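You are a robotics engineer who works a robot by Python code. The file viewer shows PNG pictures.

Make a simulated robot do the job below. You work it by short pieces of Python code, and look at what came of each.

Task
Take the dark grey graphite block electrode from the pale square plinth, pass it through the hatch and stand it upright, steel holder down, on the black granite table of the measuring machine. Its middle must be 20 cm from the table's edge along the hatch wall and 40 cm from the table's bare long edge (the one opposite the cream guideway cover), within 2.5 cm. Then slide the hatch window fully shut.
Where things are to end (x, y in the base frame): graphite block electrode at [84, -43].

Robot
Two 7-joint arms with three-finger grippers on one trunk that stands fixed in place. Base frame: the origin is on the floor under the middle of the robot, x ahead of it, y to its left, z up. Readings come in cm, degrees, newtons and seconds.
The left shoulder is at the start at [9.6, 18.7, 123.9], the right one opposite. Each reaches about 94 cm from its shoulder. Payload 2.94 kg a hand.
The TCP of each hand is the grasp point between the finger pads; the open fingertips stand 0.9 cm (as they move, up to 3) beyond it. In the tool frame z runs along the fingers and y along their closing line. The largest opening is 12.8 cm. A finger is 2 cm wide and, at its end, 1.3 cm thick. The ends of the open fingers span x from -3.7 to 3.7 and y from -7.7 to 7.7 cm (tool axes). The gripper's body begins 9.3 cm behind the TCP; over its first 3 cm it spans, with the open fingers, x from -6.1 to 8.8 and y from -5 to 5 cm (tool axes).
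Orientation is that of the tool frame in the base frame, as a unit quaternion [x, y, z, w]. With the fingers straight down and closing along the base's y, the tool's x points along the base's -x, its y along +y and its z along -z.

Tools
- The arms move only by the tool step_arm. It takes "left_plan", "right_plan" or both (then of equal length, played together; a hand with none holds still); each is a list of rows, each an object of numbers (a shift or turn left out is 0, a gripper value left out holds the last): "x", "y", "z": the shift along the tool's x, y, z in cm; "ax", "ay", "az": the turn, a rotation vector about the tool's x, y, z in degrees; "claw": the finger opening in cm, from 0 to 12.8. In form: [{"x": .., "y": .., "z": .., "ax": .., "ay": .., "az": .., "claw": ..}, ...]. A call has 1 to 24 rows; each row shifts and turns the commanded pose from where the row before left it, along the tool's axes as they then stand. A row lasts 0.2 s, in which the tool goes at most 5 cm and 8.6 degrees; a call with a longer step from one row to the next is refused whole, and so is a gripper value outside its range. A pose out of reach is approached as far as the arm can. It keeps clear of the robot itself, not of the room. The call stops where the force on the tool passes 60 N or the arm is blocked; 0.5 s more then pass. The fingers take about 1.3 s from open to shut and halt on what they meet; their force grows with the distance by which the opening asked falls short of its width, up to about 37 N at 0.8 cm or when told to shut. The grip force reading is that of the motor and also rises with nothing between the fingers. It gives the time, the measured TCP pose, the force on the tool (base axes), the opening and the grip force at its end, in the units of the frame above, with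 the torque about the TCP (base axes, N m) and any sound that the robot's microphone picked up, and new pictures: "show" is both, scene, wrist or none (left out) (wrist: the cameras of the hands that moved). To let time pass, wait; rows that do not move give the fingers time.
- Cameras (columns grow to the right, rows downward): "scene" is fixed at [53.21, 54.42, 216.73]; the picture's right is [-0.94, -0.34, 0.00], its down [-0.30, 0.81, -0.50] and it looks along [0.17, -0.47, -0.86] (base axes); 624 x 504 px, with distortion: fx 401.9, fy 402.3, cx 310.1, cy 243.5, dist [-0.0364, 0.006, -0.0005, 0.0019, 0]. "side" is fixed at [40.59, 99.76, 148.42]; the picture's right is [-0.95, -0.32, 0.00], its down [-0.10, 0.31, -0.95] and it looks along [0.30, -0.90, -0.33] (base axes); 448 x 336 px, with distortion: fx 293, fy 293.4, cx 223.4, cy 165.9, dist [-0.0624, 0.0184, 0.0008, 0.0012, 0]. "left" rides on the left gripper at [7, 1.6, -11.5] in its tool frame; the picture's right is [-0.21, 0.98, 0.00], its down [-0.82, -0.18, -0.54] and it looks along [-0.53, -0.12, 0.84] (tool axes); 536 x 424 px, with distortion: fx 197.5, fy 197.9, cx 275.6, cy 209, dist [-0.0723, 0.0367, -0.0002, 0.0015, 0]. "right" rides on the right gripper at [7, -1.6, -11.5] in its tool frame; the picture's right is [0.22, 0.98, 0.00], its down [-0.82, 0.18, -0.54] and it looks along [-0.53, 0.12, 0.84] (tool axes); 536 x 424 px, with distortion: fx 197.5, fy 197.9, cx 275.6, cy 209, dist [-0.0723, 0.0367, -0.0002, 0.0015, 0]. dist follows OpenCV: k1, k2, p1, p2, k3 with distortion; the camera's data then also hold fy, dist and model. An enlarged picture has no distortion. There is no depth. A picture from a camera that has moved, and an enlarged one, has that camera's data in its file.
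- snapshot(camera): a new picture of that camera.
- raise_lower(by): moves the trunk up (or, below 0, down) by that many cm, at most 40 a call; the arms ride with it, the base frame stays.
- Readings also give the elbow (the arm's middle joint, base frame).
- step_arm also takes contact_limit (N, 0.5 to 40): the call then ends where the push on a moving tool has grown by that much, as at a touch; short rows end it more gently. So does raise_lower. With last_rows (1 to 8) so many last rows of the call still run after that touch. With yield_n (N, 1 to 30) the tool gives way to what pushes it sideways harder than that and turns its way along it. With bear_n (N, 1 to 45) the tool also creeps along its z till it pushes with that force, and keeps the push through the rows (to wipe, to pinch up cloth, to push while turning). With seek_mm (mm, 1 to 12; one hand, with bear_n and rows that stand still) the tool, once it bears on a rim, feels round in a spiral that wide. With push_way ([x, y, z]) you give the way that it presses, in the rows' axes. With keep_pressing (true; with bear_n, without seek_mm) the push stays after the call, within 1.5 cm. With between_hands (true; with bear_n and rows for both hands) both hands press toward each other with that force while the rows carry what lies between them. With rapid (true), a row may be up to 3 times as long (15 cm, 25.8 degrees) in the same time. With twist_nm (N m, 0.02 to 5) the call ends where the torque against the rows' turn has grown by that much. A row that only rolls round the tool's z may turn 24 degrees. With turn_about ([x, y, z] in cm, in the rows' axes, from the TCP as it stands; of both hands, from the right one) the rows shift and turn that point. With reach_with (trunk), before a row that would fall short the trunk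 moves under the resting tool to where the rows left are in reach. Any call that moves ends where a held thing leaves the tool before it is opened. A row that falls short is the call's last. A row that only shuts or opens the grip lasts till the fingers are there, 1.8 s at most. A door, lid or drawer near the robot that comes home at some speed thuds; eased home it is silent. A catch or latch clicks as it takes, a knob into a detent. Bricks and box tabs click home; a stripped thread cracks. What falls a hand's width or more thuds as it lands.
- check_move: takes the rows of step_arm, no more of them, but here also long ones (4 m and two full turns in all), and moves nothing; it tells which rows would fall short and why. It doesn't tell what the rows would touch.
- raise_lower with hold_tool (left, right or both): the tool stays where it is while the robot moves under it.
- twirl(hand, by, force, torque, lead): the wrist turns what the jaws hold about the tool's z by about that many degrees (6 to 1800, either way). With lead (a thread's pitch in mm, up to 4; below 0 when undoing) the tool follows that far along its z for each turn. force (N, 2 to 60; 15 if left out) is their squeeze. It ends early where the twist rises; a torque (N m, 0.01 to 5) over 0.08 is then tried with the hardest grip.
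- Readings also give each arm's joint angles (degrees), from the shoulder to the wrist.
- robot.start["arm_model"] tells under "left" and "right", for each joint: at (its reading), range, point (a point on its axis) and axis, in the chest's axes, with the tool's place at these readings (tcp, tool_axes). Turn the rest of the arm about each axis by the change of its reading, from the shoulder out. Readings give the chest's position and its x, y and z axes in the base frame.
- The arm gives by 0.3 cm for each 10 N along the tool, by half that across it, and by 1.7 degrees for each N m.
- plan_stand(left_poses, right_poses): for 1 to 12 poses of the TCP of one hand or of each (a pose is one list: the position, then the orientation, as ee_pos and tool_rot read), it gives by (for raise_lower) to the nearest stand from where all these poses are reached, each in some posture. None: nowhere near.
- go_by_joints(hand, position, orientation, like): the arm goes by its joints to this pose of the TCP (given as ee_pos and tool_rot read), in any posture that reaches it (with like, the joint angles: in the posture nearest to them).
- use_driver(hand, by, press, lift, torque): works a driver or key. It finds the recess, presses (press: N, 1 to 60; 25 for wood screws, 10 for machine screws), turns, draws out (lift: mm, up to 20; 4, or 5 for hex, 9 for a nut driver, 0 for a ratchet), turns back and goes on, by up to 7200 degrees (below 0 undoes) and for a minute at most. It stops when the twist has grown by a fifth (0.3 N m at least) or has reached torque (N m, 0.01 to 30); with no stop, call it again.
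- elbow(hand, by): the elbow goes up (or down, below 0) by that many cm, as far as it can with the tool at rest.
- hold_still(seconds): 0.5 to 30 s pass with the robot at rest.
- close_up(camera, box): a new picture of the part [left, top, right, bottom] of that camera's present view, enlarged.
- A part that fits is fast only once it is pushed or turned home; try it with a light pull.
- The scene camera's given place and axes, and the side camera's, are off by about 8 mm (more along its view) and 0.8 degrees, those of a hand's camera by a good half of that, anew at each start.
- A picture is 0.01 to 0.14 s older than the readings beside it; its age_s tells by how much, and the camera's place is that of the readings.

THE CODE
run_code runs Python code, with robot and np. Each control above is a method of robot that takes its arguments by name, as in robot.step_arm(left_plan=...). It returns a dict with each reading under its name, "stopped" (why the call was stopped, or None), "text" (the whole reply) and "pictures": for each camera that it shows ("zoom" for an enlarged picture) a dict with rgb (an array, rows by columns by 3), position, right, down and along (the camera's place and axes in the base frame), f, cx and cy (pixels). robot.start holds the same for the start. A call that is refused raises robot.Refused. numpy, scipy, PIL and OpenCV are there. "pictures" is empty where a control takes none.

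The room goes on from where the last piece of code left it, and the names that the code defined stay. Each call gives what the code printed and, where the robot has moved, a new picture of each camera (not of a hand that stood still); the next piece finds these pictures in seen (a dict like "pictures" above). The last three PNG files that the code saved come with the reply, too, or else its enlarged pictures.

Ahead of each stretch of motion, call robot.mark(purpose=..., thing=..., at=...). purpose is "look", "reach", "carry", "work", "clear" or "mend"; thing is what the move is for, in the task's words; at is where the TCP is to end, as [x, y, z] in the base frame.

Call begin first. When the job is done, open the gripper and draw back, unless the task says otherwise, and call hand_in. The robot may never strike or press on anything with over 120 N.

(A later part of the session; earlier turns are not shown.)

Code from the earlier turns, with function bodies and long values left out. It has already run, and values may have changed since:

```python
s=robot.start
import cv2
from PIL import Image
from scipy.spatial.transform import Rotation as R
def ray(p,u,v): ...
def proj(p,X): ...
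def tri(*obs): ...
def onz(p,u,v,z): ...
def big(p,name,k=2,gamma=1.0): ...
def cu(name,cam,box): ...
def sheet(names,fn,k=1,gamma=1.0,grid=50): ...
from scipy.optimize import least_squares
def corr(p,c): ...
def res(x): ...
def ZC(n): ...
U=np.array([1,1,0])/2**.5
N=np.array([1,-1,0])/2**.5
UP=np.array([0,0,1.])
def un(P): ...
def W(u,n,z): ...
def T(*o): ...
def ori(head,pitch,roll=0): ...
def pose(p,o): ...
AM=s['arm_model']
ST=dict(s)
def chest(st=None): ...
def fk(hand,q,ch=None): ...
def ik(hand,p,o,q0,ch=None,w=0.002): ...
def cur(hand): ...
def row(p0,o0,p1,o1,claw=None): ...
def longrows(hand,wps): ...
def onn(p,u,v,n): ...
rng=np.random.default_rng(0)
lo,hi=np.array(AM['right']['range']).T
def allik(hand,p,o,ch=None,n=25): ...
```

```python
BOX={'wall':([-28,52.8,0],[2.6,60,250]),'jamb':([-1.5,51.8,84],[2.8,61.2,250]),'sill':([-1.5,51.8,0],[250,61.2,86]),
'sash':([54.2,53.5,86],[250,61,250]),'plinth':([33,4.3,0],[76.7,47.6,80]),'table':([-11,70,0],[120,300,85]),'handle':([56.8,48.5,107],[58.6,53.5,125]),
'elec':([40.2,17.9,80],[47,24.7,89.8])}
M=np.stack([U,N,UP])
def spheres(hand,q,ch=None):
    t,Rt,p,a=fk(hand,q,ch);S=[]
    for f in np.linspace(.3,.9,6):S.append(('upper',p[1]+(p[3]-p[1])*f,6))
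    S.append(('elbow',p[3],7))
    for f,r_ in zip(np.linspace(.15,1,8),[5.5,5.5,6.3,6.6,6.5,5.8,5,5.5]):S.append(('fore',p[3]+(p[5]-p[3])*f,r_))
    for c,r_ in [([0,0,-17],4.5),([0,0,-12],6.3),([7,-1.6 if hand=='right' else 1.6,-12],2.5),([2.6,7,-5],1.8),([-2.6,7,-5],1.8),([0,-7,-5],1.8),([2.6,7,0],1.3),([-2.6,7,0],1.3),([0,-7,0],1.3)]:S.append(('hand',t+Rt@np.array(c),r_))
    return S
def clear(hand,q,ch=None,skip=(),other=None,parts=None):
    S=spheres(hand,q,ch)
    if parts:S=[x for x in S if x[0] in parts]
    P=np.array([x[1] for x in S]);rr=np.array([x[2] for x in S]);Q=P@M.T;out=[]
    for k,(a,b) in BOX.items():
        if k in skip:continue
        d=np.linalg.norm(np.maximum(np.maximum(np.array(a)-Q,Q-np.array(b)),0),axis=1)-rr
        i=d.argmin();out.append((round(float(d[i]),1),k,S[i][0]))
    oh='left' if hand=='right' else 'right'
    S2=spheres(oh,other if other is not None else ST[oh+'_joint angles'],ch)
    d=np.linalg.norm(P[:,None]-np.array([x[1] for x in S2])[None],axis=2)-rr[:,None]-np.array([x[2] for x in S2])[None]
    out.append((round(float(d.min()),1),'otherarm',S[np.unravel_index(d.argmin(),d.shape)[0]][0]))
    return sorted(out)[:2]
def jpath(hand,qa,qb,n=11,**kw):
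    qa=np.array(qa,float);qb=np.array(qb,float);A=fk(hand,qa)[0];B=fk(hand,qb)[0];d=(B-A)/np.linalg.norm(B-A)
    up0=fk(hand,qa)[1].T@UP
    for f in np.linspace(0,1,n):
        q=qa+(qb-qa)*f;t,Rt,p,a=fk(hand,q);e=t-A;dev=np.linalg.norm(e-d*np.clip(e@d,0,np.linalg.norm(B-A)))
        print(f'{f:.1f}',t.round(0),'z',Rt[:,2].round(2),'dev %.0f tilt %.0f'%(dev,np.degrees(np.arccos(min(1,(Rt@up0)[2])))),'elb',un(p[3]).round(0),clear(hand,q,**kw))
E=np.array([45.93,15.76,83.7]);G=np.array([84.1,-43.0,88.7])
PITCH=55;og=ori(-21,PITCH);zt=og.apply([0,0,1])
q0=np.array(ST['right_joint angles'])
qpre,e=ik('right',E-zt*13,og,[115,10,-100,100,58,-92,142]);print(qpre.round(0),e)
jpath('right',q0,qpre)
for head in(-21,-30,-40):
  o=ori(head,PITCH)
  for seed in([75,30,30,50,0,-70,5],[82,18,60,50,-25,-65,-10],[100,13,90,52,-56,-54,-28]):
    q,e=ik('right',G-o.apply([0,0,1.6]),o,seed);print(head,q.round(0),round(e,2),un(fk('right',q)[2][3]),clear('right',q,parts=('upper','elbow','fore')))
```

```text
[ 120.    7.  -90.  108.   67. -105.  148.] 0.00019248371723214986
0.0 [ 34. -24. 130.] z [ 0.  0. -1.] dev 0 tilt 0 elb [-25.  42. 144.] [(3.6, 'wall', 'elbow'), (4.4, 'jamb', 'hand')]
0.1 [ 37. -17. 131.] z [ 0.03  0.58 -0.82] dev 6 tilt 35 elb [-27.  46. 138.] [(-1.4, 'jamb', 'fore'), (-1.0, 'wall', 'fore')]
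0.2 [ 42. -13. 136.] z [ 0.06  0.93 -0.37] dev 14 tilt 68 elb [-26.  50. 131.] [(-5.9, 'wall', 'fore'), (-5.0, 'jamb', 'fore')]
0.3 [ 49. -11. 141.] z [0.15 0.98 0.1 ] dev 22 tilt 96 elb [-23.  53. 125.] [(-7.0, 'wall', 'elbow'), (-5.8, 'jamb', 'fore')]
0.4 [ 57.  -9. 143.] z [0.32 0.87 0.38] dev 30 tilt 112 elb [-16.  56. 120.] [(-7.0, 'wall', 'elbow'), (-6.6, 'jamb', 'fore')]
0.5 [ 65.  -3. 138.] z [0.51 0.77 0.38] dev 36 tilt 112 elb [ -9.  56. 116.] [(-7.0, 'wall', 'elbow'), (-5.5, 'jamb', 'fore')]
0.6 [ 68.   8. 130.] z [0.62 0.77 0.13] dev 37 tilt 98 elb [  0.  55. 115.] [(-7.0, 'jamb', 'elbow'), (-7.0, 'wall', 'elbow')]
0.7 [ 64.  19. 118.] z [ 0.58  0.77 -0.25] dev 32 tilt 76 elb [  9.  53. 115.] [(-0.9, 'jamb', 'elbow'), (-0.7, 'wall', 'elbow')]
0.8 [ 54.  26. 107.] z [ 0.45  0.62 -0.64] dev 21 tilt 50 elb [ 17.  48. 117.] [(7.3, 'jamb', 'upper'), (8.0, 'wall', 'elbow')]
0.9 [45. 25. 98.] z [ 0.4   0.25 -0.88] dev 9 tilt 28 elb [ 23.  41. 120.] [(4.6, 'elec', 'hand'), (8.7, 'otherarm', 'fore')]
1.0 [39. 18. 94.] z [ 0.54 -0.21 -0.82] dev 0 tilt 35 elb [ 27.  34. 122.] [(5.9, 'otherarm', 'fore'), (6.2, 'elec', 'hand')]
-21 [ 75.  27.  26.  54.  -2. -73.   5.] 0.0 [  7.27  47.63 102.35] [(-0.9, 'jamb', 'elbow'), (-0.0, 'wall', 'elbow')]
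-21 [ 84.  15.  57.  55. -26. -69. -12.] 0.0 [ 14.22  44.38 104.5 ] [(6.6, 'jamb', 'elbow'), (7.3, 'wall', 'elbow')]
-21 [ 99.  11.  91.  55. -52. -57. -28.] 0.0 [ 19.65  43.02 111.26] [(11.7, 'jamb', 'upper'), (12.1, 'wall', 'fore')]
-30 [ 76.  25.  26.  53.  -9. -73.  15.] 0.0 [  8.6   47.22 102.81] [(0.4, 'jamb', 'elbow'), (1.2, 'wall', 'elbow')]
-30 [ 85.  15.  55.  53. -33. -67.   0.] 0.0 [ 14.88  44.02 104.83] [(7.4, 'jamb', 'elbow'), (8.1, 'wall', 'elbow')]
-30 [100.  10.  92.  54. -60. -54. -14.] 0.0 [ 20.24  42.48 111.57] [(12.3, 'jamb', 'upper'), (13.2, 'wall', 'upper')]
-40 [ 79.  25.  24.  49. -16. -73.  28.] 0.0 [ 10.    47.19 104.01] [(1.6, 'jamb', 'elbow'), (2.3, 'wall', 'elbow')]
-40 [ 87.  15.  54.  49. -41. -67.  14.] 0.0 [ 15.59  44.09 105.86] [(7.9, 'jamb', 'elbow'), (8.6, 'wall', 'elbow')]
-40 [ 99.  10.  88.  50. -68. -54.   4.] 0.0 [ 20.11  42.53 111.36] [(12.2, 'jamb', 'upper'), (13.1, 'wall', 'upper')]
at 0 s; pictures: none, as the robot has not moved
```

```python
cu('sc_el','scene',[490,70,624,190]);cu('si_el','side',[325,35,425,110])
print('head L',T(('sc_0',539,333),('si_0',414.5,107)))
print('elbow cap',T(('sc_w',571,190),('si_w',397,76)))
cp,cR=chest()
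BODY=[(np.array(c,float),r_) for c,r_ in [([14,-8,141],6.5),([14,0,141],7),([14,8,141],6.5),([9,0,131],7)]]
for c,r_ in [([2,-8,-2],10),([2,8,-2],10),([2,0,-2],11),([1,-6,-13],11),([1,6,-13],11),([0,0,-25],12),([2,19,2],8)]:BODY.append((cp+cR@np.array(c),r_))
for c,r_ in [([-10,-8,85],12),([-10,8,85],12),([-3,-9,70],10),([7,-8,57],9),([17,-7,45],7),([-3,9,70],10),([7,8,57],9),([17,7,45],7)]:BODY.append((np.array(c,float),r_))
def overlay(n,S,fn,k=2):
    p=ZC(n);a=cv2.resize(p['rgb'],None,fx=k,fy=k,interpolation=cv2.INTER_CUBIC)
    for c,r_ in S:
        uv=proj(p,c)[0];d=(c-p['position'])@p['along']
        cv2.circle(a,tuple(int(v) for v in (uv+.5)*k),int(r_/d*p['f']*k),(255,255,0),1)
    Image.fromarray(a).save(fn)
SS=[(x[1],x[2]) for h in('left','right') for x in spheres(h,ST[h+'_joint angles'])]
overlay('sc_0',SS+BODY,'a.png');overlay('si_0',SS+BODY,'b.png',3)
t,Rt,p,a=fk('right',q0)
overlay('sc_el',[(p[3]+a[3]*d+5*(np.cos(th)*a[2]+np.sin(th)*np.cross(a[3],a[2])),.1) for d in(-4.5,4.5) for th in np.linspace(0,6.28,40)],'c.png')
```

```text
head L (array([ 18.26,  14.78, 139.46]), [0.17, 0.17])
elbow cap (array([  7.55, -47.17, 146.13]), [0.35, 0.35])
at 0 s; pictures: a.png, b.png, c.png
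```

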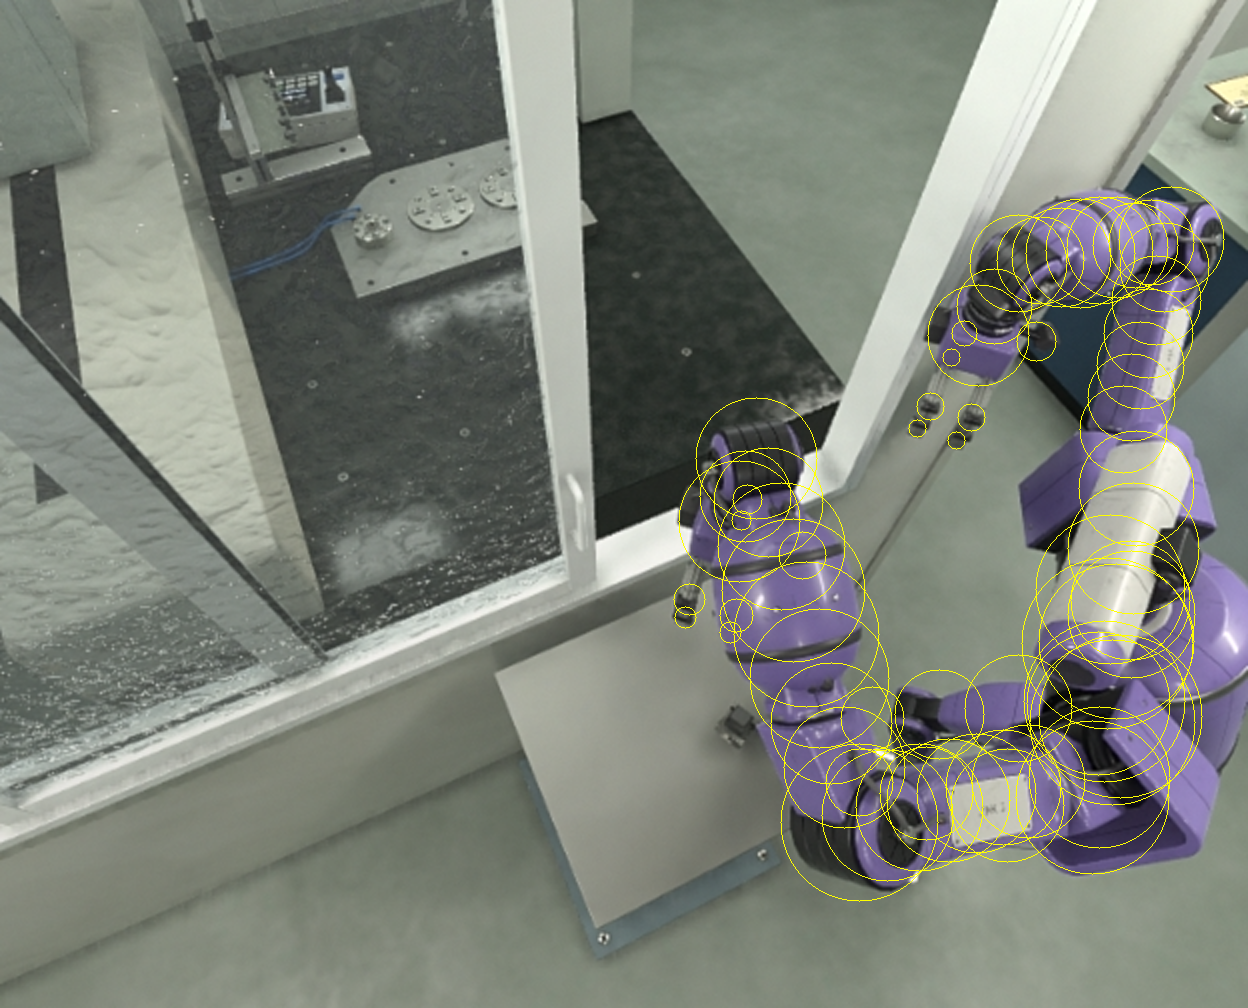

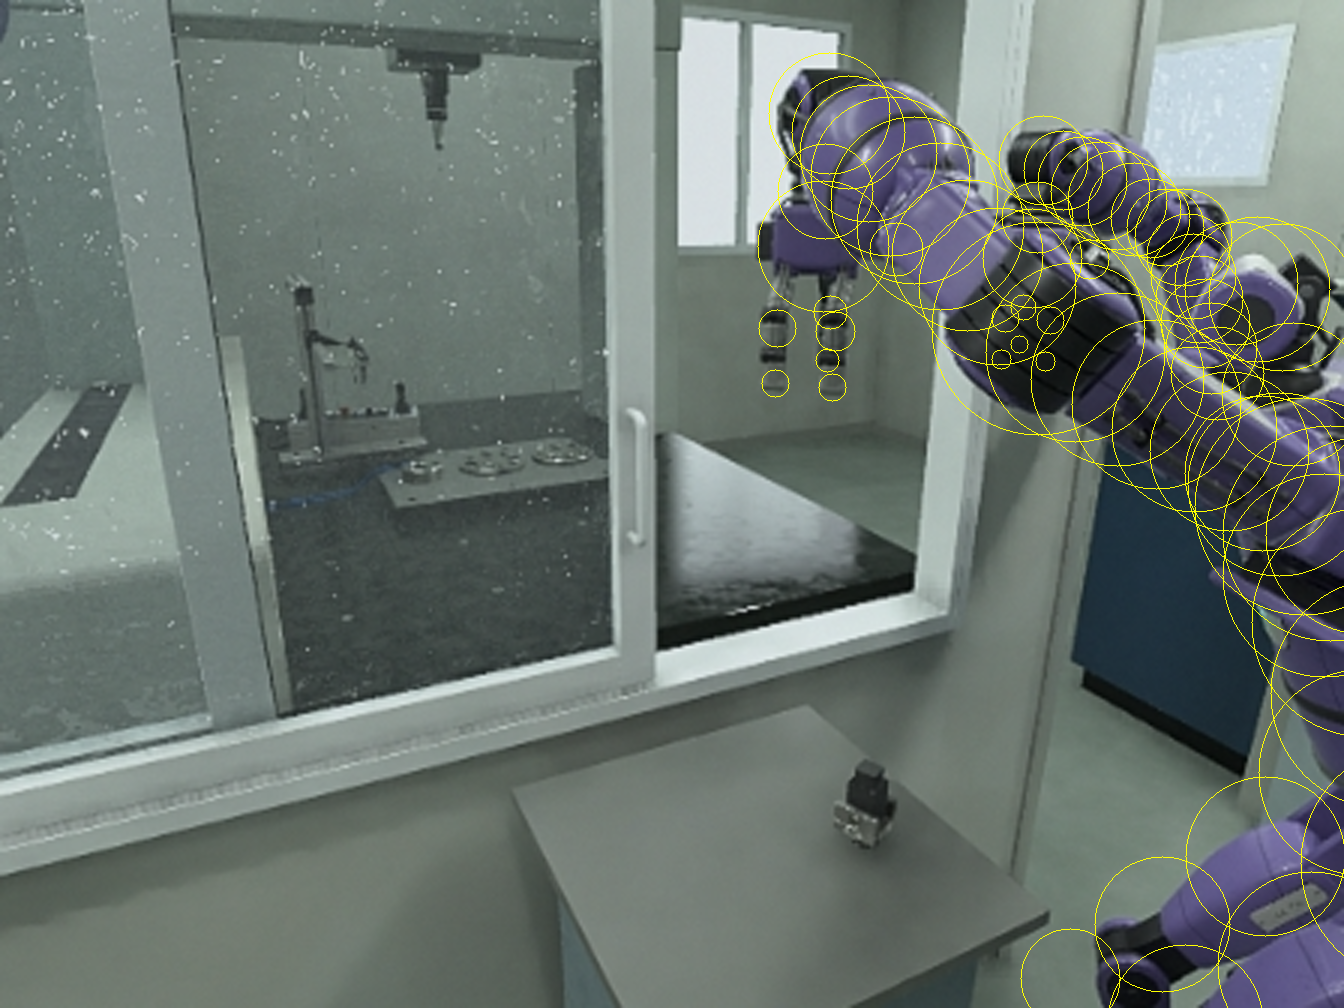

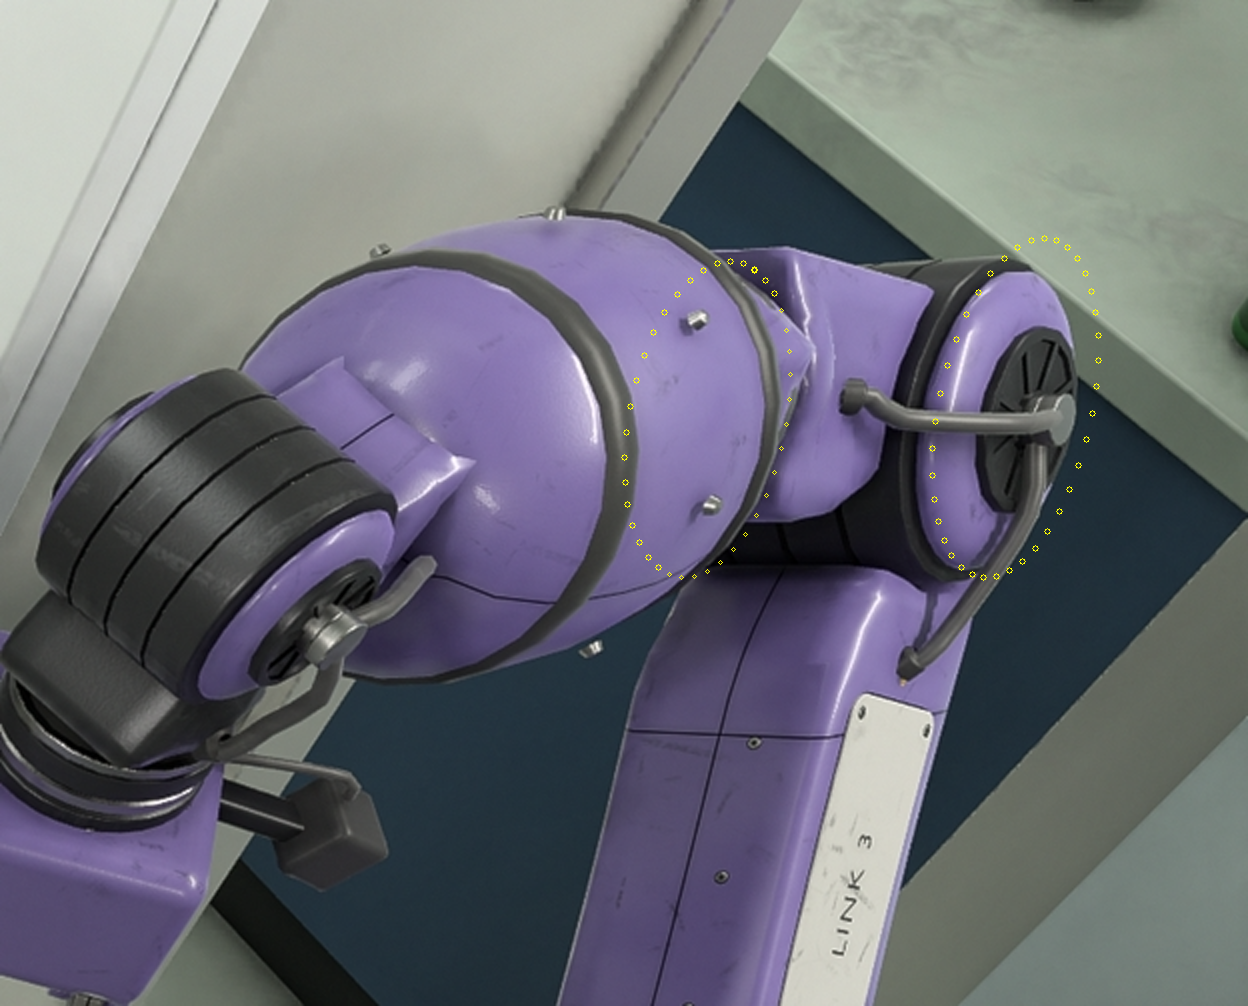

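```python
BODY=[(np.array([18.3,y,139.5]),6.) for y in(-11,-5,0,5,11)]+[(np.array([11,0,131.]),7)]
for c,r_ in [([1,-8,-2],9),([1,8,-2],9),([1,0,-2],10),([1,-5,-13],10),([1,5,-13],10),([0,0,-25],11)]:BODY.append((cp+cR@np.array(c),r_))
for c,r_ in [([-10,-7,85],11),([-10,7,85],11),([-3,-9,70],9),([7,-8,57],8),([15,-7,47],6),([-3,9,70],9),([7,8,57],8),([15,7,47],6)]:BODY.append((np.array(c,float),r_))
def fkv(hand,Q):
    m=AM[hand];cp,cR=chest();Q=np.atleast_2d(Q);n=len(Q)
    Rr=np.tile(np.eye(3),(n,1,1));t=np.zeros((n,3));pts=[]
    for i in range(7):
        p=np.array(m['point'][i]);a=np.array(m['axis'][i]);a=a/np.linalg.norm(a)
        pts.append(Rr@p+t);K=np.array([[0,-a[2],a[1]],[a[2],0,-a[0]],[-a[1],a[0],0]]);th=np.radians(Q[:,i]-m['at'][i])[:,None,None]
        Ri=np.eye(3)+np.sin(th)*K+(1-np.cos(th))*(K@K)
        t=t+np.einsum('nij,nj->ni',Rr,p-Ri@p);Rr=Rr@Ri
    return (Rr@np.array(m['tcp'])+t)@cR.T+cp,cR@Rr@np.array(m['tool_axes']).T,np.stack(pts,1)@cR.T+cp
def sphv(hand,Q):
    t,Rt,p=fkv(hand,Q);P=[];rr=[]
    for f in np.linspace(.45,.85,4):P.append(p[:,1]+(p[:,3]-p[:,1])*f);rr.append(5.5)
    P.append(p[:,3]);rr.append(6.2)
    for f,r_ in zip(np.linspace(.15,1,8),[5,5,5.8,6.6,6.5,5.5,4.5,5]):P.append(p[:,3]+(p[:,5]-p[:,3])*f);rr.append(r_)
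    for c,r_ in [([0,0,-17],4.5),([0,0,-12],6.5),([7,-1.6 if hand=='right' else 1.6,-12],2.5),([2.6,7,-5],1.8),([-2.6,7,-5],1.8),([0,-7,-5],1.8),([2.6,7,0],1.3),([-2.6,7,0],1.3),([0,-7,0],1.3)]:P.append(t+Rt@np.array(c));rr.append(r_)
    return np.stack(P,1),np.array(rr),t,Rt
def clv(hand,Q,skip=(),other=None):
    P,rr,t,Rt=sphv(hand,Q);Qw=P@M.T;D={}
    for k,(a,b) in BOX.items():
        if k in skip:continue
        e=np.maximum(np.array(a)-Qw,Qw-np.array(b))
        D[k]=(np.linalg.norm(np.maximum(e,0),axis=2)+np.minimum(e.max(2),0)-rr).min(1)
    oh='left' if hand=='right' else 'right'
    P2,r2,_,_=sphv(oh,np.array(other if other is not None else ST[oh+'_joint angles']))
    P2=np.vstack([P2[0],[9.6,18.7 if oh=='left' else -18.7,123]]);r2=np.append(r2,9)
    D['arm']=(np.linalg.norm(P[:,:,None]-P2[None,None],axis=3)-rr[:,None]-r2).min((1,2))
    D['body']=(np.linalg.norm(P[:,2:,None]-np.array([b[0] for b in BODY])[None,None],axis=3)-rr[2:,None]-np.array([b[1] for b in BODY])).min((1,2))
    return D,t,Rt
def seg(hand,qa,qb,n=21,**kw):
    Q=qa+(qb-qa)*np.linspace(0,1,n)[:,None];D,t,Rt=clv(hand,Q,**kw)
    L=np.linalg.norm(t[-1]-t[0])+1e-6;d=(t[-1]-t[0])/L;e=t-t[0];dev=np.linalg.norm(e-np.clip(e@d,0,L)[:,None]*d,axis=1)
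    sink=min(t[0,2],t[-1,2])-t[:,2].min();plen=np.linalg.norm(np.diff(t,axis=0),axis=1).sum()
    rot=np.degrees(np.arccos(np.clip((np.einsum('nij,nij->n',Rt[1:],Rt[:-1])-1)/2,-1,1))).sum()
    return D,dev.max(),sink,plen,rot,t,Rt
def report(hand,qs,**kw):
    for a,b in zip(qs[:-1],qs[1:]):
        D,dev,sink,plen,rot,t,Rt=seg(hand,np.array(a,float),np.array(b,float),41,**kw)
        tilt=np.degrees(np.arccos(np.clip((Rt@(Rt[0].T@UP))[:,2],-1,1))).max()
        print(np.round(b),t[-1].round(1),'dev %.1f sink %.1f len %.0f rot %.0f tilt %.0f'%(dev,sink,plen,rot,tilt),{k:(round(float(v.min()),1),int(v.argmin())) for k,v in D.items() if v.min()<12})
from scipy.optimize import minimize
import time
qpre,e=ik('right',E-zt*11,og,[115,10,-95,105,62,-100,145]);print(qpre.round(),clv('right',qpre)[0])
def cost(x,qa,qb,hand='right',mw=4.5):
    qs=[qa]+list(x.reshape(-1,7))+[qb];c=0
    for a,b in zip(qs[:-1],qs[1:]):
        D,dev,sink,plen,rot,t,Rt=seg(hand,a,b,17)
        for k,v in D.items():
            m=mw if k in('wall','jamb') else 7
            c+=10*(np.maximum(m-v,0)**2).sum()
        c+=5*max(dev-14,0)**2+10*max(sink-2,0)**2+plen+.1*rot+.15*np.linalg.norm(b-a)
    return c
t0=time.time();best=[]
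for seed in([20,40,-10,125,0,40,-40],[0,80,20,130,-20,70,-90],[30,20,-30,120,10,0,0]):
    r=minimize(cost,np.array(seed,float),args=(q0,qpre),method='L-BFGS-B',bounds=list(zip(lo+6,hi-6)),options={'maxiter':60,'eps':.05})
    print(round(r.fun),time.time()-t0);report('right',[q0,r.x,qpre]);best.append(r)
```

```text
[ 119.    8.  -91.  107.   65. -104.  147.] {'wall': array([20.92534072]), 'jamb': array([19.92910918]), 'sill': array([32.75103832]), 'sash': array([26.90785224]), 'plinth': array([9.91945037]), 'table': array([44.68381378]), 'handle': array([26.6396314]), 'elec': array([4.31742249]), 'arm': array([7.14388762]), 'body': array([12.11943])}
14635 3.1400601863861084
[ 17.  12. -48. 138. -56. -36. -19.] [ 42.4   9.1 105.2] dev 12.0 sink 2.1 len 51 rot 254 tilt 106 {'wall': (-7.2, 13), 'jamb': (-5.8, 11), 'sill': (10.3, 26), 'elec': (6.0, 35), 'body': (4.7, 40)}
[ 119.    8.  -91.  107.   65. -104.  147.] [40.  18.  92.7] dev 17.1 sink 3.7 len 52 rot 190 tilt 103 {'plinth': (6.1, 31), 'elec': (3.2, 37), 'arm': (6.4, 31), 'body': (4.7, 0)}
15654 4.68129301071167
[ -9.  31. -35. 138.   2.  46. -83.] [ 25.7  -3.  109.4] dev 8.9 sink 1.7 len 38 rot 206 tilt 138 {'wall': (-6.9, 13), 'jamb': (-6.6, 13), 'sill': (9.7, 27), 'body': (5.6, 40)}
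[ 119.    8.  -91.  107.   65. -104.  147.] [40.  18.  92.7] dev 20.8 sink 5.7 len 72 rot 286 tilt 161 {'wall': (9.4, 22), 'jamb': (8.4, 22), 'sill': (9.4, 22), 'plinth': (3.2, 31), 'elec': (4.3, 39), 'arm': (7.1, 40), 'body': (5.6, 0)}
14609 6.186834335327148
[ 17.  12. -49. 138. -64. -39.   1.] [ 42.7   7.4 105.4] dev 12.3 sink 2.6 len 51 rot 268 tilt 106 {'wall': (-7.2, 13), 'jamb': (-5.8, 11), 'sill': (10.3, 26), 'elec': (6.4, 34), 'body': (4.6, 40)}
[ 119.    8.  -91.  107.   65. -104.  147.] [40.  18.  92.7] dev 16.2 sink 3.5 len 52 rot 177 tilt 96 {'plinth': (6.0, 31), 'elec': (3.1, 37), 'arm': (6.4, 31), 'body': (4.6, 0)}
at 0 s; pictures: none, as the robot has not moved
```

```python
def upd(r,show=True):
    global ST
    ST={**ST,**{k:v for k,v in r.items() if k!='pictures'}}
    if show:print(r['text'])
    return r
robot.mark(purpose='reach',thing='graphite block electrode',at=[float(v) for v in (E-zt*1.6).round(1)])
r=upd(robot.raise_lower(by=11))
for h in('left','right'):print(fk(h,ST[h+'_joint angles'])[0],un(ST[h+'_elbow']))
```

```text
t: 1.9
left_ee_pos: [55.18, 13.45, 143.13]
left_tool_rot: [0.0, 1.0, -0.001, -0.001]
left_contact_force: [0.9, 0.2, -0.3]
left_ft_torque: [0.03, 0.04, -0.01]
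left_width: 12.79
left_finger_force: 0.1
left_joint angles: [117.3, 55.4, -67.4, 71.9, 109.3, -114.9, 48.3]
left_elbow: [32.56, 33.96, 152.22]
right_ee_pos: [34.32, -23.5, 140.99]
right_tool_rot: [0.0, 1.0, 0.0, -0.003]
right_contact_force: [1.2, -0.2, 0.1]
right_ft_torque: [0.02, 0.0, 0.0]
right_width: 12.83
right_finger_force: 0.0
right_joint angles: [2.8, 137.3, 35.1, 109.2, -37.9, 92.8, -140.7]
right_elbow: [6.93, -43.17, 160.7]
trunk travel left (down, up): [-54.0, 0.7]
chest position: [-0.82, 0.06, 133.63]
chest axes: [[0.9881, 0.0, -0.1539], [0.0, 1.0, -0.0001], [0.1539, 0.0001, 0.9881]]
[ 54.91233438  13.39693301 143.24068738] [ 47.04  -0.99 152.22]
[ 34.14362737 -23.47131623 140.9289487 ] [-25.63  35.43 160.7 ]
at 2 s; pictures: scene, right, left, side
```

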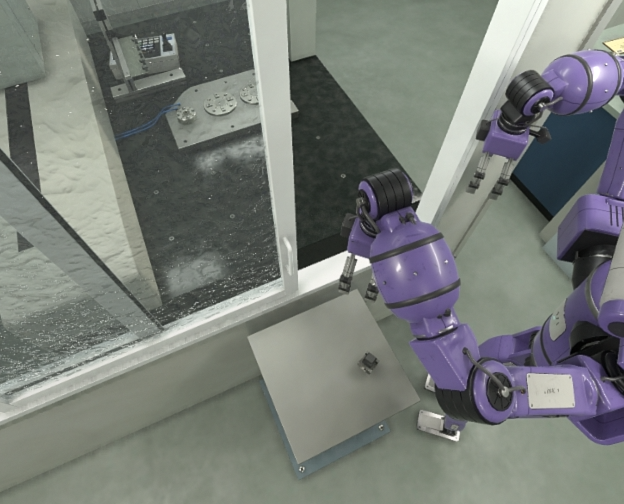

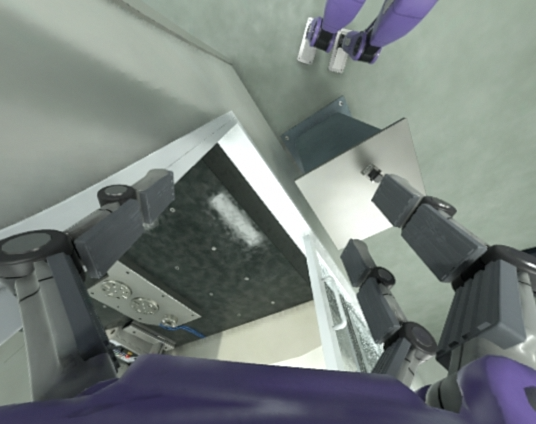

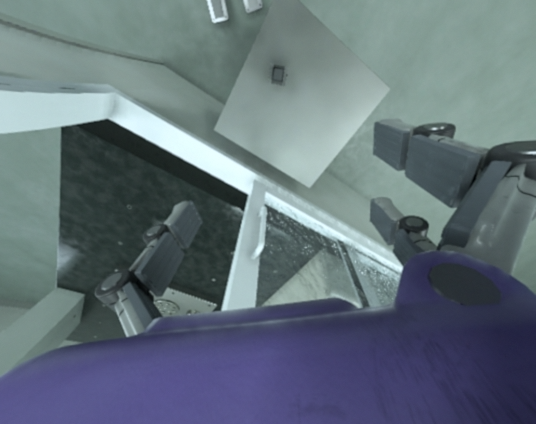

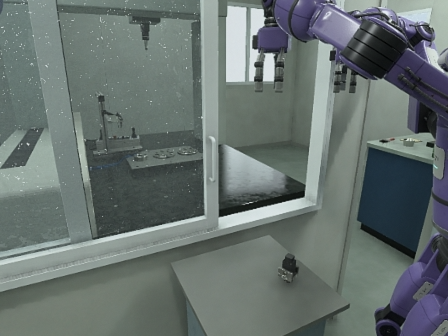

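```python
cp0,cR0=chest(s)
BODYC=[(cR0.T@(c-cp0),r_) for c,r_ in BODY[:12]];LEGS=BODY[12:]
def setbody():
    global BODY
    cp,cR=chest();BODY=[(cp+cR@c,r_) for c,r_ in BODYC]+[(cp+cR@np.array([0,y,-40]),11) for y in(-7,7)]+LEGS[2:]
setbody()
q0=np.array(ST['right_joint angles'])
Ppre=E-zt*11+UP*12
qpre,e=ik('right',Ppre,og,[95,10,-90,95,55,-105,140]);print(qpre.round(),e,clv('right',qpre)[0])
best=[]
for seed in([20,40,-10,125,0,40,-40],[-20,60,10,130,-20,70,-90],[10,20,-30,120,10,0,0]):
    r=minimize(cost,np.array(seed,float),args=(q0,qpre),method='L-BFGS-B',bounds=list(zip(lo+6,hi-6)),options={'maxiter':80,'eps':.05})
    print(round(r.fun));report('right',[q0,r.x,qpre]);best.append(r)
```

```text
[  98.    6.  -87.  101.   58. -104.  136.] 4.536205709036651e-05 {'wall': array([20.92001949]), 'jamb': array([19.96651673]), 'sill': array([36.96921193]), 'sash': array([32.63914477]), 'plinth': array([21.91946069]), 'table': array([53.35687772]), 'handle': array([33.13659254]), 'elec': array([13.8927967]), 'arm': array([4.2228596]), 'body': array([14.31942801])}
9884
[-60.  32.   9. 138.  16.  75. -38.] [ 12.6 -28.6 126.3] dev 7.8 sink 2.3 len 34 rot 223 tilt 140 {'wall': (-6.5, 14), 'jamb': (-5.8, 9), 'body': (10.5, 40)}
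[  98.    6.  -87.  101.   58. -104.  136.] [ 40.   18.  104.7] dev 15.9 sink 4.1 len 109 rot 288 tilt 160 {'wall': (6.8, 8), 'jamb': (5.8, 8), 'elec': (10.9, 37), 'arm': (4.2, 40), 'body': (7.2, 11)}
5897
[   8.   63.   36.  138.   37.   23. -163.] [ 28.6 -24.  159.8] dev 11.6 sink 0.8 len 35 rot 148 tilt 141 {'wall': (0.8, 25), 'jamb': (0.9, 18), 'body': (11.4, 20)}
[  98.    6.  -87.  101.   58. -104.  136.] [ 40.   18.  104.7] dev 24.2 sink 0.0 len 105 rot 358 tilt 143 {'wall': (-0.1, 5), 'jamb': (-1.1, 5), 'arm': (4.2, 40)}
7066
[  8.  60.  39. 138.   2.  35.  -4.] [ 25.6 -20.1 155.1] dev 7.8 sink 1.2 len 26 rot 193 tilt 126 {'wall': (0.8, 25), 'jamb': (1.0, 17), 'body': (7.5, 31)}
[  98.    6.  -87.  101.   58. -104.  136.] [ 40.   18.  104.7] dev 28.4 sink 0.0 len 110 rot 273 tilt 171 {'wall': (0.0, 4), 'jamb': (-1.0, 4), 'sash': (11.7, 19), 'arm': (-1.4, 19)}
at 2 s; pictures: none, as the robot has not moved
```

```python
jpath('right',q0,best[0].x)
for j1 in(-60,-30,0,30,60,90,150):
    print(j1,[tuple(un(fk('right',[j1,j2,10,138,0,60,0])[2][3]).round(0)) for j2 in(137,120,107,90,70,50,30)])
print(BOX)
```

```text
0.0 [ 34. -23. 141.] z [-0. -0. -1.] dev 0 tilt 0 elb [-25.  36. 161.] [(4.3, 'jamb', 'hand'), (5.3, 'wall', 'hand')]
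0.1 [ 32. -25. 135.] z [-0.19  0.24 -0.95] dev 4 tilt 18 elb [-28.  40. 156.] [(-0.7, 'jamb', 'fore'), (0.3, 'wall', 'fore')]
0.2 [ 29. -25. 130.] z [-0.33  0.48 -0.81] dev 6 tilt 36 elb [-32.  42. 150.] [(-5.5, 'jamb', 'fore'), (-4.5, 'wall', 'fore')]
0.3 [ 26. -24. 127.] z [-0.4   0.69 -0.6 ] dev 7 tilt 53 elb [-35.  42. 143.] [(-5.5, 'wall', 'fore'), (-3.4, 'jamb', 'fore')]
0.4 [ 23. -24. 125.] z [-0.4   0.85 -0.34] dev 8 tilt 70 elb [-39.  41. 138.] [(-5.5, 'wall', 'fore'), (1.2, 'jamb', 'fore')]
0.5 [ 20. -23. 124.] z [-0.31  0.95 -0.06] dev 8 tilt 86 elb [-42.  37. 132.] [(-4.5, 'wall', 'fore'), (5.6, 'jamb', 'hand')]
0.6 [ 18. -23. 124.] z [-0.16  0.97  0.21] dev 7 tilt 102 elb [-45.  32. 128.] [(-0.6, 'wall', 'fore'), (9.5, 'jamb', 'hand')]
0.7 [ 17. -23. 125.] z [0.04 0.9  0.43] dev 6 tilt 115 elb [-47.  25. 125.] [(4.6, 'wall', 'fore'), (13.3, 'jamb', 'hand')]
0.8 [ 15. -24. 125.] z [0.25 0.76 0.61] dev 4 tilt 127 elb [-49.  18. 123.] [(10.6, 'wall', 'fore'), (16.1, 'jamb', 'hand')]
0.9 [ 14. -26. 126.] z [0.44 0.55 0.71] dev 2 tilt 135 elb [-48.  10. 122.] [(13.7, 'wall', 'hand'), (19.4, 'jamb', 'hand')]
1.0 [ 13. -29. 126.] z [0.58 0.29 0.76] dev 0 tilt 140 elb [-47.   2. 123.] [(16.5, 'wall', 'hand'), (21.0, 'jamb', 'hand')]
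-60 [(np.float64(-20.0), np.float64(47.0), np.float64(147.0)), (np.float64(-30.0), np.float64(45.0), np.float64(145.0)), (np.float64(-37.0), np.float64(41.0), np.float64(143.0)), (np.float64(-44.0), np.float64(34.0), np.float64(139.0)), (np.float64(-49.0), np.float64(24.0), np.float64(133.0)), (np.float64(-50.0), np.float64(12.0), np.float64(128.0)), (np.float64(-46.0), np.float64(1.0), np.float64(122.0))]
-30 [(np.float64(-21.0), np.float64(43.0), np.float64(155.0)), (np.float64(-30.0), np.float64(43.0), np.float64(149.0)), (np.float64(-36.0), np.float64(42.0), np.float64(143.0)), (np.float64(-41.0), np.float64(38.0), np.float64(135.0)), (np.float64(-45.0), np.float64(31.0), np.float64(124.0)), (np.float64(-44.0), np.float64(23.0), np.float64(115.0)), (np.float64(-40.0), np.float64(13.0), np.float64(108.0))]
0 [(np.float64(-25.0), np.float64(37.0), np.float64(160.0)), (np.float64(-31.0), np.float64(41.0), np.float64(151.0)), (np.float64(-34.0), np.float64(43.0), np.float64(144.0)), (np.float64(-37.0), np.float64(43.0), np.float64(133.0)), (np.float64(-37.0), np.float64(40.0), np.float64(121.0)), (np.float64(-33.0), np.float64(34.0), np.float64(110.0)), (np.float64(-28.0), np.float64(27.0), np.float64(102.0))]
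30 [(np.float64(-32.0), np.float64(31.0), np.float64(160.0)), (np.float64(-33.0), np.float64(38.0), np.float64(152.0)), (np.float64(-33.0), np.float64(43.0), np.float64(145.0)), (np.float64(-32.0), np.float64(46.0), np.float64(136.0)), (np.float64(-27.0), np.float64(47.0), np.float64(124.0)), (np.float64(-21.0), np.float64(45.0), np.float64(113.0)), (np.float64(-13.0), np.float64(39.0), np.float64(105.0))]
60 [(np.float64(-38.0), np.float64(27.0), np.float64(157.0)), (np.float64(-36.0), np.float64(36.0), np.float64(152.0)), (np.float64(-33.0), np.float64(42.0), np.float64(147.0)), (np.float64(-28.0), np.float64(48.0), np.float64(140.0)), (np.float64(-19.0), np.float64(52.0), np.float64(132.0)), (np.float64(-9.0), np.float64(51.0), np.float64(124.0)), (np.float64(1.0), np.float64(46.0), np.float64(117.0))]
90 [(np.float64(-43.0), np.float64(25.0), np.float64(150.0)), (np.float64(-39.0), np.float64(35.0), np.float64(150.0)), (np.float64(-34.0), np.float64(41.0), np.float64(149.0)), (np.float64(-25.0), np.float64(48.0), np.float64(147.0)), (np.float64(-14.0), np.float64(52.0), np.float64(143.0)), (np.float64(-2.0), np.float64(51.0), np.float64(139.0)), (np.float64(9.0), np.float64(47.0), np.float64(135.0))]
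150 [(np.float64(-44.0), np.float64(30.0), np.float64(134.0)), (np.float64(-41.0), np.float64(36.0), np.float64(143.0)), (np.float64(-36.0), np.float64(39.0), np.float64(149.0)), (np.float64(-29.0), np.float64(40.0), np.float64(157.0)), (np.float64(-18.0), np.float64(39.0), np.float64(163.0)), (np.float64(-7.0), np.float64(35.0), np.float64(167.0)), (np.float64(4.0), np.float64(28.0), np.float64(168.0))]
{'wall': ([-28, 52.8, 0], [2.6, 60, 250]), 'jamb': ([-1.5, 51.8, 84], [2.8, 61.2, 250]), 'sill': ([-1.5, 51.8, 0], [250, 61.2, 86]), 'sash': ([54.2, 53.5, 86], [250, 61, 250]), 'plinth': ([33, 4.3, 0], [76.7, 47.6, 80]), 'table': ([-11, 70, 0], [120, 300, 85]), 'handle': ([56.8, 48.5, 107], [58.6, 53.5, 125]), 'elec': ([40.2, 17.9, 80], [47, 24.7, 89.8])}
at 2 s; pictures: none, as the robot has not moved
```

```python
qpre,e=ik('right',Ppre-UP*1,og,[88,8,-80,100,48,-110,130]);print(qpre.round(),e,clv('right',qpre)[0]['arm'])
P,rr,_,_=sphv('right',qpre);P2,r2,_,_=sphv('left',np.array(ST['left_joint angles']))
def clv(hand,Q,skip=(),other=None):
    P,rr,t,Rt=sphv(hand,Q);Qw=P@M.T;D={}
    for k,(a,b) in BOX.items():
        if k in skip:continue
        e=np.maximum(np.array(a)-Qw,Qw-np.array(b))
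        D[k]=(np.linalg.norm(np.maximum(e,0),axis=2)+np.minimum(e.max(2),0)-rr).min(1)
    oh='left' if hand=='right' else 'right';cp,cR=chest()
    P2,r2,_,_=sphv(oh,np.array(other if other is not None else ST[oh+'_joint angles']))
    P2=np.vstack([P2[0],cp+cR@np.array([3,19 if oh=='left' else -19,2])]);r2=np.append(r2,9)
    D['arm']=(np.linalg.norm(P[:,:,None]-P2[None,None],axis=3)-rr[:,None]-r2).min((1,2))
    D['body']=(np.linalg.norm(P[:,2:,None]-np.array([b[0] for b in BODY])[None,None],axis=3)-rr[2:,None]-np.array([b[1] for b in BODY])).min((1,2))
    return D,t,Rt
qpre,e=ik('right',Ppre,og,[100,10,-90,95,60,-100,140]);print(qpre.round(),e,clv('right',qpre)[0]['arm'])
t0=time.time()
cand=rng.uniform([-60,-10,-140,80,-160,-110,-165],[100,110,140,139,160,110,165],(2500,7))
cs=np.array([cost(c,q0,qpre) for c in cand]);print(time.time()-t0)
best=[]
for i in cs.argsort()[:6]:
    r=minimize(cost,cand[i],args=(q0,qpre),method='L-BFGS-B',bounds=list(zip(lo+5,hi-5)),options={'maxiter':60,'eps':.05})
    print(round(r.fun));report('right',[q0,r.x,qpre]);best.append(r)
```

```text
[  89.    5.  -82.  100.   50. -110.  130.] 6.431144930107318e-05 [4.18320703]
[ 101.    6.  -89.  101.   61. -100.  137.] 2.5229738234266583e-05 [11.42538934]
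6.597365617752075
6832
[  8.  58.  43. 139. -31.  41.  36.] [ 28.3 -18.4 149.9] dev 5.2 sink 1.7 len 18 rot 204 tilt 109 {'wall': (1.3, 25), 'jamb': (1.7, 16), 'body': (11.6, 34)}
[ 101.    6.  -89.  101.   61. -100.  137.] [ 40.   18.  104.7] dev 29.9 sink 0.0 len 111 rot 282 tilt 178 {'wall': (0.2, 9), 'jamb': (-0.7, 8), 'arm': (-1.3, 21)}
6575
[ -6.  77.  34. 139. -49.  29.  -2.] [ 37.8 -16.3 138.1] dev 4.8 sink 4.1 len 15 rot 170 tilt 86 {'wall': (1.3, 24), 'jamb': (0.5, 22)}
[ 101.    6.  -89.  101.   61. -100.  137.] [ 40.   18.  104.7] dev 25.3 sink 0.0 len 95 rot 287 tilt 177 {'wall': (-0.1, 11), 'jamb': (-1.0, 9), 'sash': (9.1, 22), 'handle': (8.6, 23), 'arm': (4.2, 21)}
3043
[  25.   42.   68.  139.  149.  -46. -151.] [ 15.4 -28.  158.9] dev 20.7 sink 0.0 len 84 rot 245 tilt 148 {'wall': (2.2, 30), 'jamb': (3.4, 29), 'body': (8.9, 10)}
[ 101.    6.  -89.  101.   61. -100.  137.] [ 40.   18.  104.7] dev 20.0 sink 0.0 len 100 rot 340 tilt 167 {'wall': (-0.6, 9), 'jamb': (-1.3, 11), 'arm': (4.9, 24)}
5597
[  13.   53.   34.  139.   10.   24. -106.] [ 28.4 -23.1 157. ] dev 9.1 sink 1.0 len 29 rot 154 tilt 140 {'wall': (0.2, 24), 'jamb': (0.5, 16), 'body': (10.9, 38)}
[ 101.    6.  -89.  101.   61. -100.  137.] [ 40.   18.  104.7] dev 26.2 sink 0.0 len 108 rot 333 tilt 160 {'wall': (-0.0, 6), 'jamb': (-1.0, 6), 'arm': (1.2, 16), 'body': (11.1, 0)}
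2888
[ 27.  40.  67. 139. 140. -49. 144.] [ 18.4 -28.3 158. ] dev 20.3 sink 0.0 len 84 rot 454 tilt 149 {'wall': (2.3, 27), 'jamb': (2.9, 28), 'body': (6.2, 11)}
[ 101.    6.  -89.  101.   61. -100.  137.] [ 40.   18.  104.7] dev 20.5 sink 0.0 len 99 rot 176 tilt 150 {'wall': (-0.4, 8), 'jamb': (-1.1, 10), 'arm': (6.2, 34), 'body': (7.8, 0)}
6062
[-61. 115.  22. 139.  17. 110.  56.] [  9.1 -22.8 135.9] dev 9.0 sink 7.4 len 35 rot 248 tilt 135 {'wall': (-0.3, 20), 'jamb': (-1.3, 20), 'body': (6.6, 40)}
[ 101.    6.  -89.  101.   61. -100.  137.] [ 40.   18.  104.7] dev 25.5 sink 3.1 len 96 rot 229 tilt 124 {'wall': (0.7, 27), 'jamb': (-0.0, 29), 'elec': (7.4, 32), 'arm': (11.4, 40), 'body': (5.7, 4)}
at 2 s; pictures: none, as the robot has not moved
```

```python
t0=time.time()
mu=np.array([0,130,20,136,-30,90,-120, 10,30,-40,130,0,0,0.]);sd=np.array([30,10,40,4,30,20,20, 25,20,35,10,50,60,40.])
cand=np.clip(mu+sd*rng.normal(size=(3000,14)),np.tile(lo+5,2),np.tile(hi-5,2))
cs=np.array([cost(c,q0,qpre) for c in cand]);print(time.time()-t0)
best=[]
for i in cs.argsort()[:5]:
    r=minimize(cost,cand[i],args=(q0,qpre),method='L-BFGS-B',bounds=list(zip(lo+5,hi-5))*2,options={'maxiter':70,'eps':.05})
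    print(round(r.fun));report('right',[q0,*r.x.reshape(2,7),qpre]);best.append(r)
```

```text
12.056317329406738
212
[-35. 112.  56. 139. -63.  57. -75.] [ 32.  -17.9 121.7] dev 2.6 sink 0.0 len 21 rot 60 tilt 25 {'wall': (4.4, 30), 'jamb': (4.3, 0)}
[  2.  48. -35. 139. -48. -17. -10.] [ 39.6  -3.6 113.1] dev 4.7 sink 0.0 len 21 rot 179 tilt 119 {'wall': (3.9, 14), 'jamb': (4.3, 10)}
[ 101.    6.  -89.  101.   61. -100.  137.] [ 40.   18.  104.7] dev 8.4 sink 2.3 len 42 rot 187 tilt 116 {'wall': (5.4, 21), 'jamb': (4.4, 22), 'elec': (9.5, 31), 'arm': (11.4, 40)}
212
[-36. 111.  57. 139. -62.  59. -67.] [ 31.4 -18.4 121.5] dev 2.6 sink 0.0 len 21 rot 67 tilt 24 {'wall': (4.4, 30), 'jamb': (4.3, 0)}
[  6.  47. -40. 139. -52. -22.  14.] [ 39.7  -2.  113.6] dev 5.4 sink 0.0 len 24 rot 193 tilt 121 {'wall': (3.9, 14), 'jamb': (4.3, 10)}
[ 101.    6.  -89.  101.   61. -100.  137.] [ 40.   18.  104.7] dev 7.9 sink 2.3 len 40 rot 167 tilt 103 {'wall': (5.4, 21), 'jamb': (4.4, 21), 'elec': (9.2, 30), 'arm': (11.4, 40)}
213
[-35. 111.  57. 139. -61.  59. -93.] [ 31.1 -18.  122. ] dev 2.5 sink 0.0 len 21 rot 45 tilt 24 {'wall': (4.5, 30), 'jamb': (4.3, 1)}
[  6.  46. -39. 139. -49. -23.  13.] [ 40.3  -2.3 113.5] dev 5.7 sink 0.0 len 24 rot 218 tilt 122 {'wall': (3.9, 14), 'jamb': (4.3, 10)}
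[ 101.    6.  -89.  101.   61. -100.  137.] [ 40.   18.  104.7] dev 7.7 sink 2.3 len 40 rot 165 tilt 102 {'wall': (5.3, 21), 'jamb': (4.3, 21), 'elec': (9.3, 30), 'arm': (11.4, 40)}
214
[ -34.  111.   58.  139.  -59.   58. -102.] [ 31.3 -17.  123.2] dev 2.5 sink 0.0 len 20 rot 41 tilt 27 {'wall': (4.6, 29), 'jamb': (4.3, 1)}
[  3.  47. -33. 139. -35. -10. -26.] [ 38.8  -1.9 114.7] dev 4.7 sink 0.0 len 22 rot 194 tilt 125 {'wall': (3.8, 15), 'jamb': (4.3, 11)}
[ 101.    6.  -89.  101.   61. -100.  137.] [ 40.   18.  104.7] dev 7.9 sink 2.4 len 43 rot 199 tilt 121 {'wall': (5.4, 21), 'jamb': (4.4, 21), 'elec': (9.6, 31), 'arm': (11.4, 40)}
212
[-35. 112.  56. 139. -63.  57. -76.] [ 32.  -17.8 121.8] dev 2.6 sink 0.0 len 21 rot 60 tilt 26 {'wall': (4.4, 30), 'jamb': (4.3, 0)}
[  3.  47. -36. 139. -48. -18.   1.] [ 39.7  -3.3 113.2] dev 4.9 sink 0.0 len 22 rot 190 tilt 122 {'wall': (3.9, 14), 'jamb': (4.3, 10)}
[ 101.    6.  -89.  101.   61. -100.  137.] [ 40.   18.  104.7] dev 8.3 sink 2.3 len 42 rot 178 tilt 110 {'wall': (5.4, 21), 'jamb': (4.4, 21), 'elec': (9.4, 31), 'arm': (11.4, 40)}
at 2 s; pictures: none, as the robot has not moved
```

```python
def cost2(x,qa,qb,hand='right',mws=(5,5,8),**kw):
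    qs=[qa]+list(x.reshape(-1,7))+[qb];c=0
    for a,b,mw in zip(qs[:-1],qs[1:],mws):
        D,dev,sink,plen,rot,t,Rt=seg(hand,a,b,17,**kw)
        for k,v in D.items():
            m=mw if k in('wall','jamb') else 8
            c+=10*(np.maximum(m-v,0)**2).sum()
        c+=5*max(dev-12,0)**2+10*max(sink-1.5,0)**2+plen+.1*rot+.15*np.linalg.norm(b-a)
    return c
r=minimize(cost2,best[0].x,args=(q0,qpre),method='L-BFGS-B',bounds=list(zip(lo+5,hi-5))*2,options={'maxiter':100,'eps':.05})
W1,W2=r.x.reshape(2,7);report('right',[q0,W1,W2,qpre])
def goq(hand,q,show=False):
    t,Rt,_,_=fk(hand,q);o=R.from_matrix(Rt)
    r=upd(robot.go_by_joints(hand=hand,position=[float(v) for v in t],orientation=[float(v) for v in o.as_quat()],like=[float(v) for v in q]),show)
    setbody();qq=np.array(r[hand+'_joint angles'])
    print('t',r['t'],'stopped',r['stopped'],'err',(qq-q).round(1),'pos',r[hand+'_ee_pos'],'F',r[hand+'_contact_force'],'chest',ST['chest position'],'elbow',un(r[hand+'_elbow']))
    return r['stopped'] is None and np.abs(qq-q).max()<4
robot.mark(purpose='reach',thing='graphite block electrode',at=[float(v) for v in (E-zt*1.6).round(1)])
ok=goq('right',q0+(W1-q0)*.4,True)
```

```text
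[-32. 110.  61. 139. -51.  72. -74.] [ 26.2 -18.7 124.1] dev 2.1 sink 0.0 len 20 rot 58 tilt 20 {'wall': (4.8, 29), 'jamb': (4.3, 0)}
[  4.  32. -44. 139. -70. -25.  -8.] [ 38.1   1.7 118. ] dev 9.0 sink 1.5 len 32 rot 182 tilt 119 {'wall': (3.7, 13), 'jamb': (4.5, 10), 'body': (8.3, 40)}
[ 101.    6.  -89.  101.   61. -100.  137.] [ 40.   18.  104.7] dev 8.9 sink 2.4 len 43 rot 192 tilt 122 {'wall': (8.8, 21), 'jamb': (7.8, 21), 'elec': (9.9, 32), 'arm': (11.4, 40), 'body': (8.3, 0)}
t: 3.1
left_ee_pos: [54.77, 13.38, 143.55]
left_tool_rot: [0.0, 1.0, -0.001, 0.0]
left_contact_force: [0.2, -0.3, -0.1]
left_ft_torque: [-0.02, 0.0, 0.0]
left_width: 12.79
left_finger_force: 0.0
left_joint angles: [117.3, 55.4, -67.4, 71.7, 109.3, -115.0, 48.2]
left_elbow: [32.38, 33.82, 152.17]
right_ee_pos: [32.32, -21.61, 132.29]
right_tool_rot: [0.162, 0.985, 0.056, -0.035]
right_contact_force: [-0.2, 0.5, -0.2]
right_ft_torque: [-0.02, 0.02, 0.03]
right_width: 12.83
right_finger_force: 0.1
right_joint angles: [-10.2, 127.6, 43.7, 120.8, -42.4, 83.7, -114.6]
right_elbow: [8.82, -47.67, 155.92]
trunk travel left (down, up): [-54.0, 0.7]
chest position: [-1.0, 0.12, 133.56]
chest axes: [[0.9885, 0.0, -0.151], [0.0, 1.0, -0.0002], [0.151, 0.0002, 0.9885]]
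t 3.1 stopped None err [ 0.8  1.  -1.6 -0.3  0.6 -0.6 -0.6] pos [32.32, -21.61, 132.29] F [-0.2, 0.5, -0.2] chest [-1.0, 0.12, 133.56] elbow [-27.47  39.94 155.92]
at 3 s; pictures: scene, right, side
```

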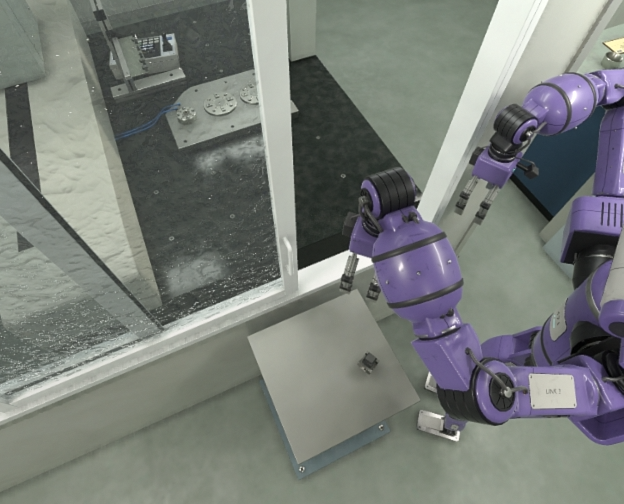

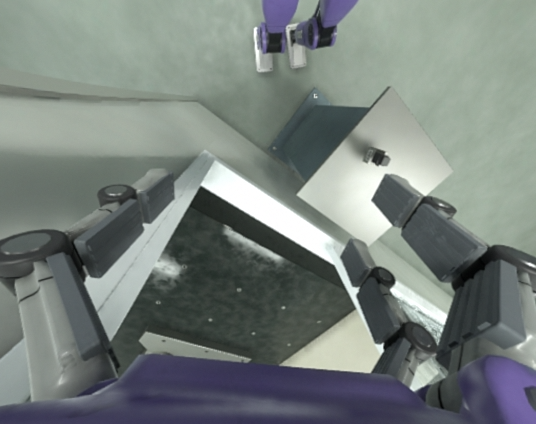

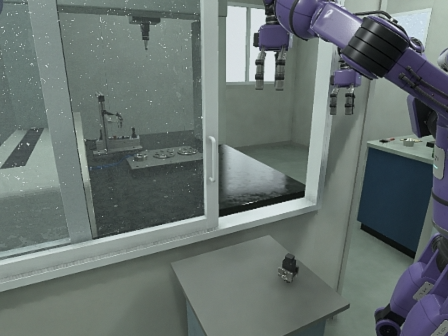

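```python
def qnow(h):return np.array(ST[h+'_joint angles'],float)
def safe_go(hand,q,m=2.8,**kw):
    D=seg(hand,qnow(hand),q,41,**kw)[0];mn=min(v.min() for v in D.values());report(hand,[qnow(hand),q],**kw)
    if mn<m:print('NOT SAFE',mn);return False
    return goq(hand,q)
for q in(W1,W2,qpre):
    if not safe_go('right',q):break
```

```text
[-32. 110.  61. 139. -51.  72. -74.] [ 26.  -18.7 124.1] dev 0.7 sink 0.0 len 11 rot 50 tilt 13 {'wall': (5.0, 22), 'jamb': (5.6, 0)}
t 4.6 stopped None err [10.4  0.  -9.8  0.6  0.6 -0.5  0.5] pos [26.1, -18.68, 124.06] F [-0.1, -0.6, 1.0] chest [-0.88, -0.03, 133.57] elbow [-33.61  42.   146.45]
at 5 s; pictures: scene, right, side
```

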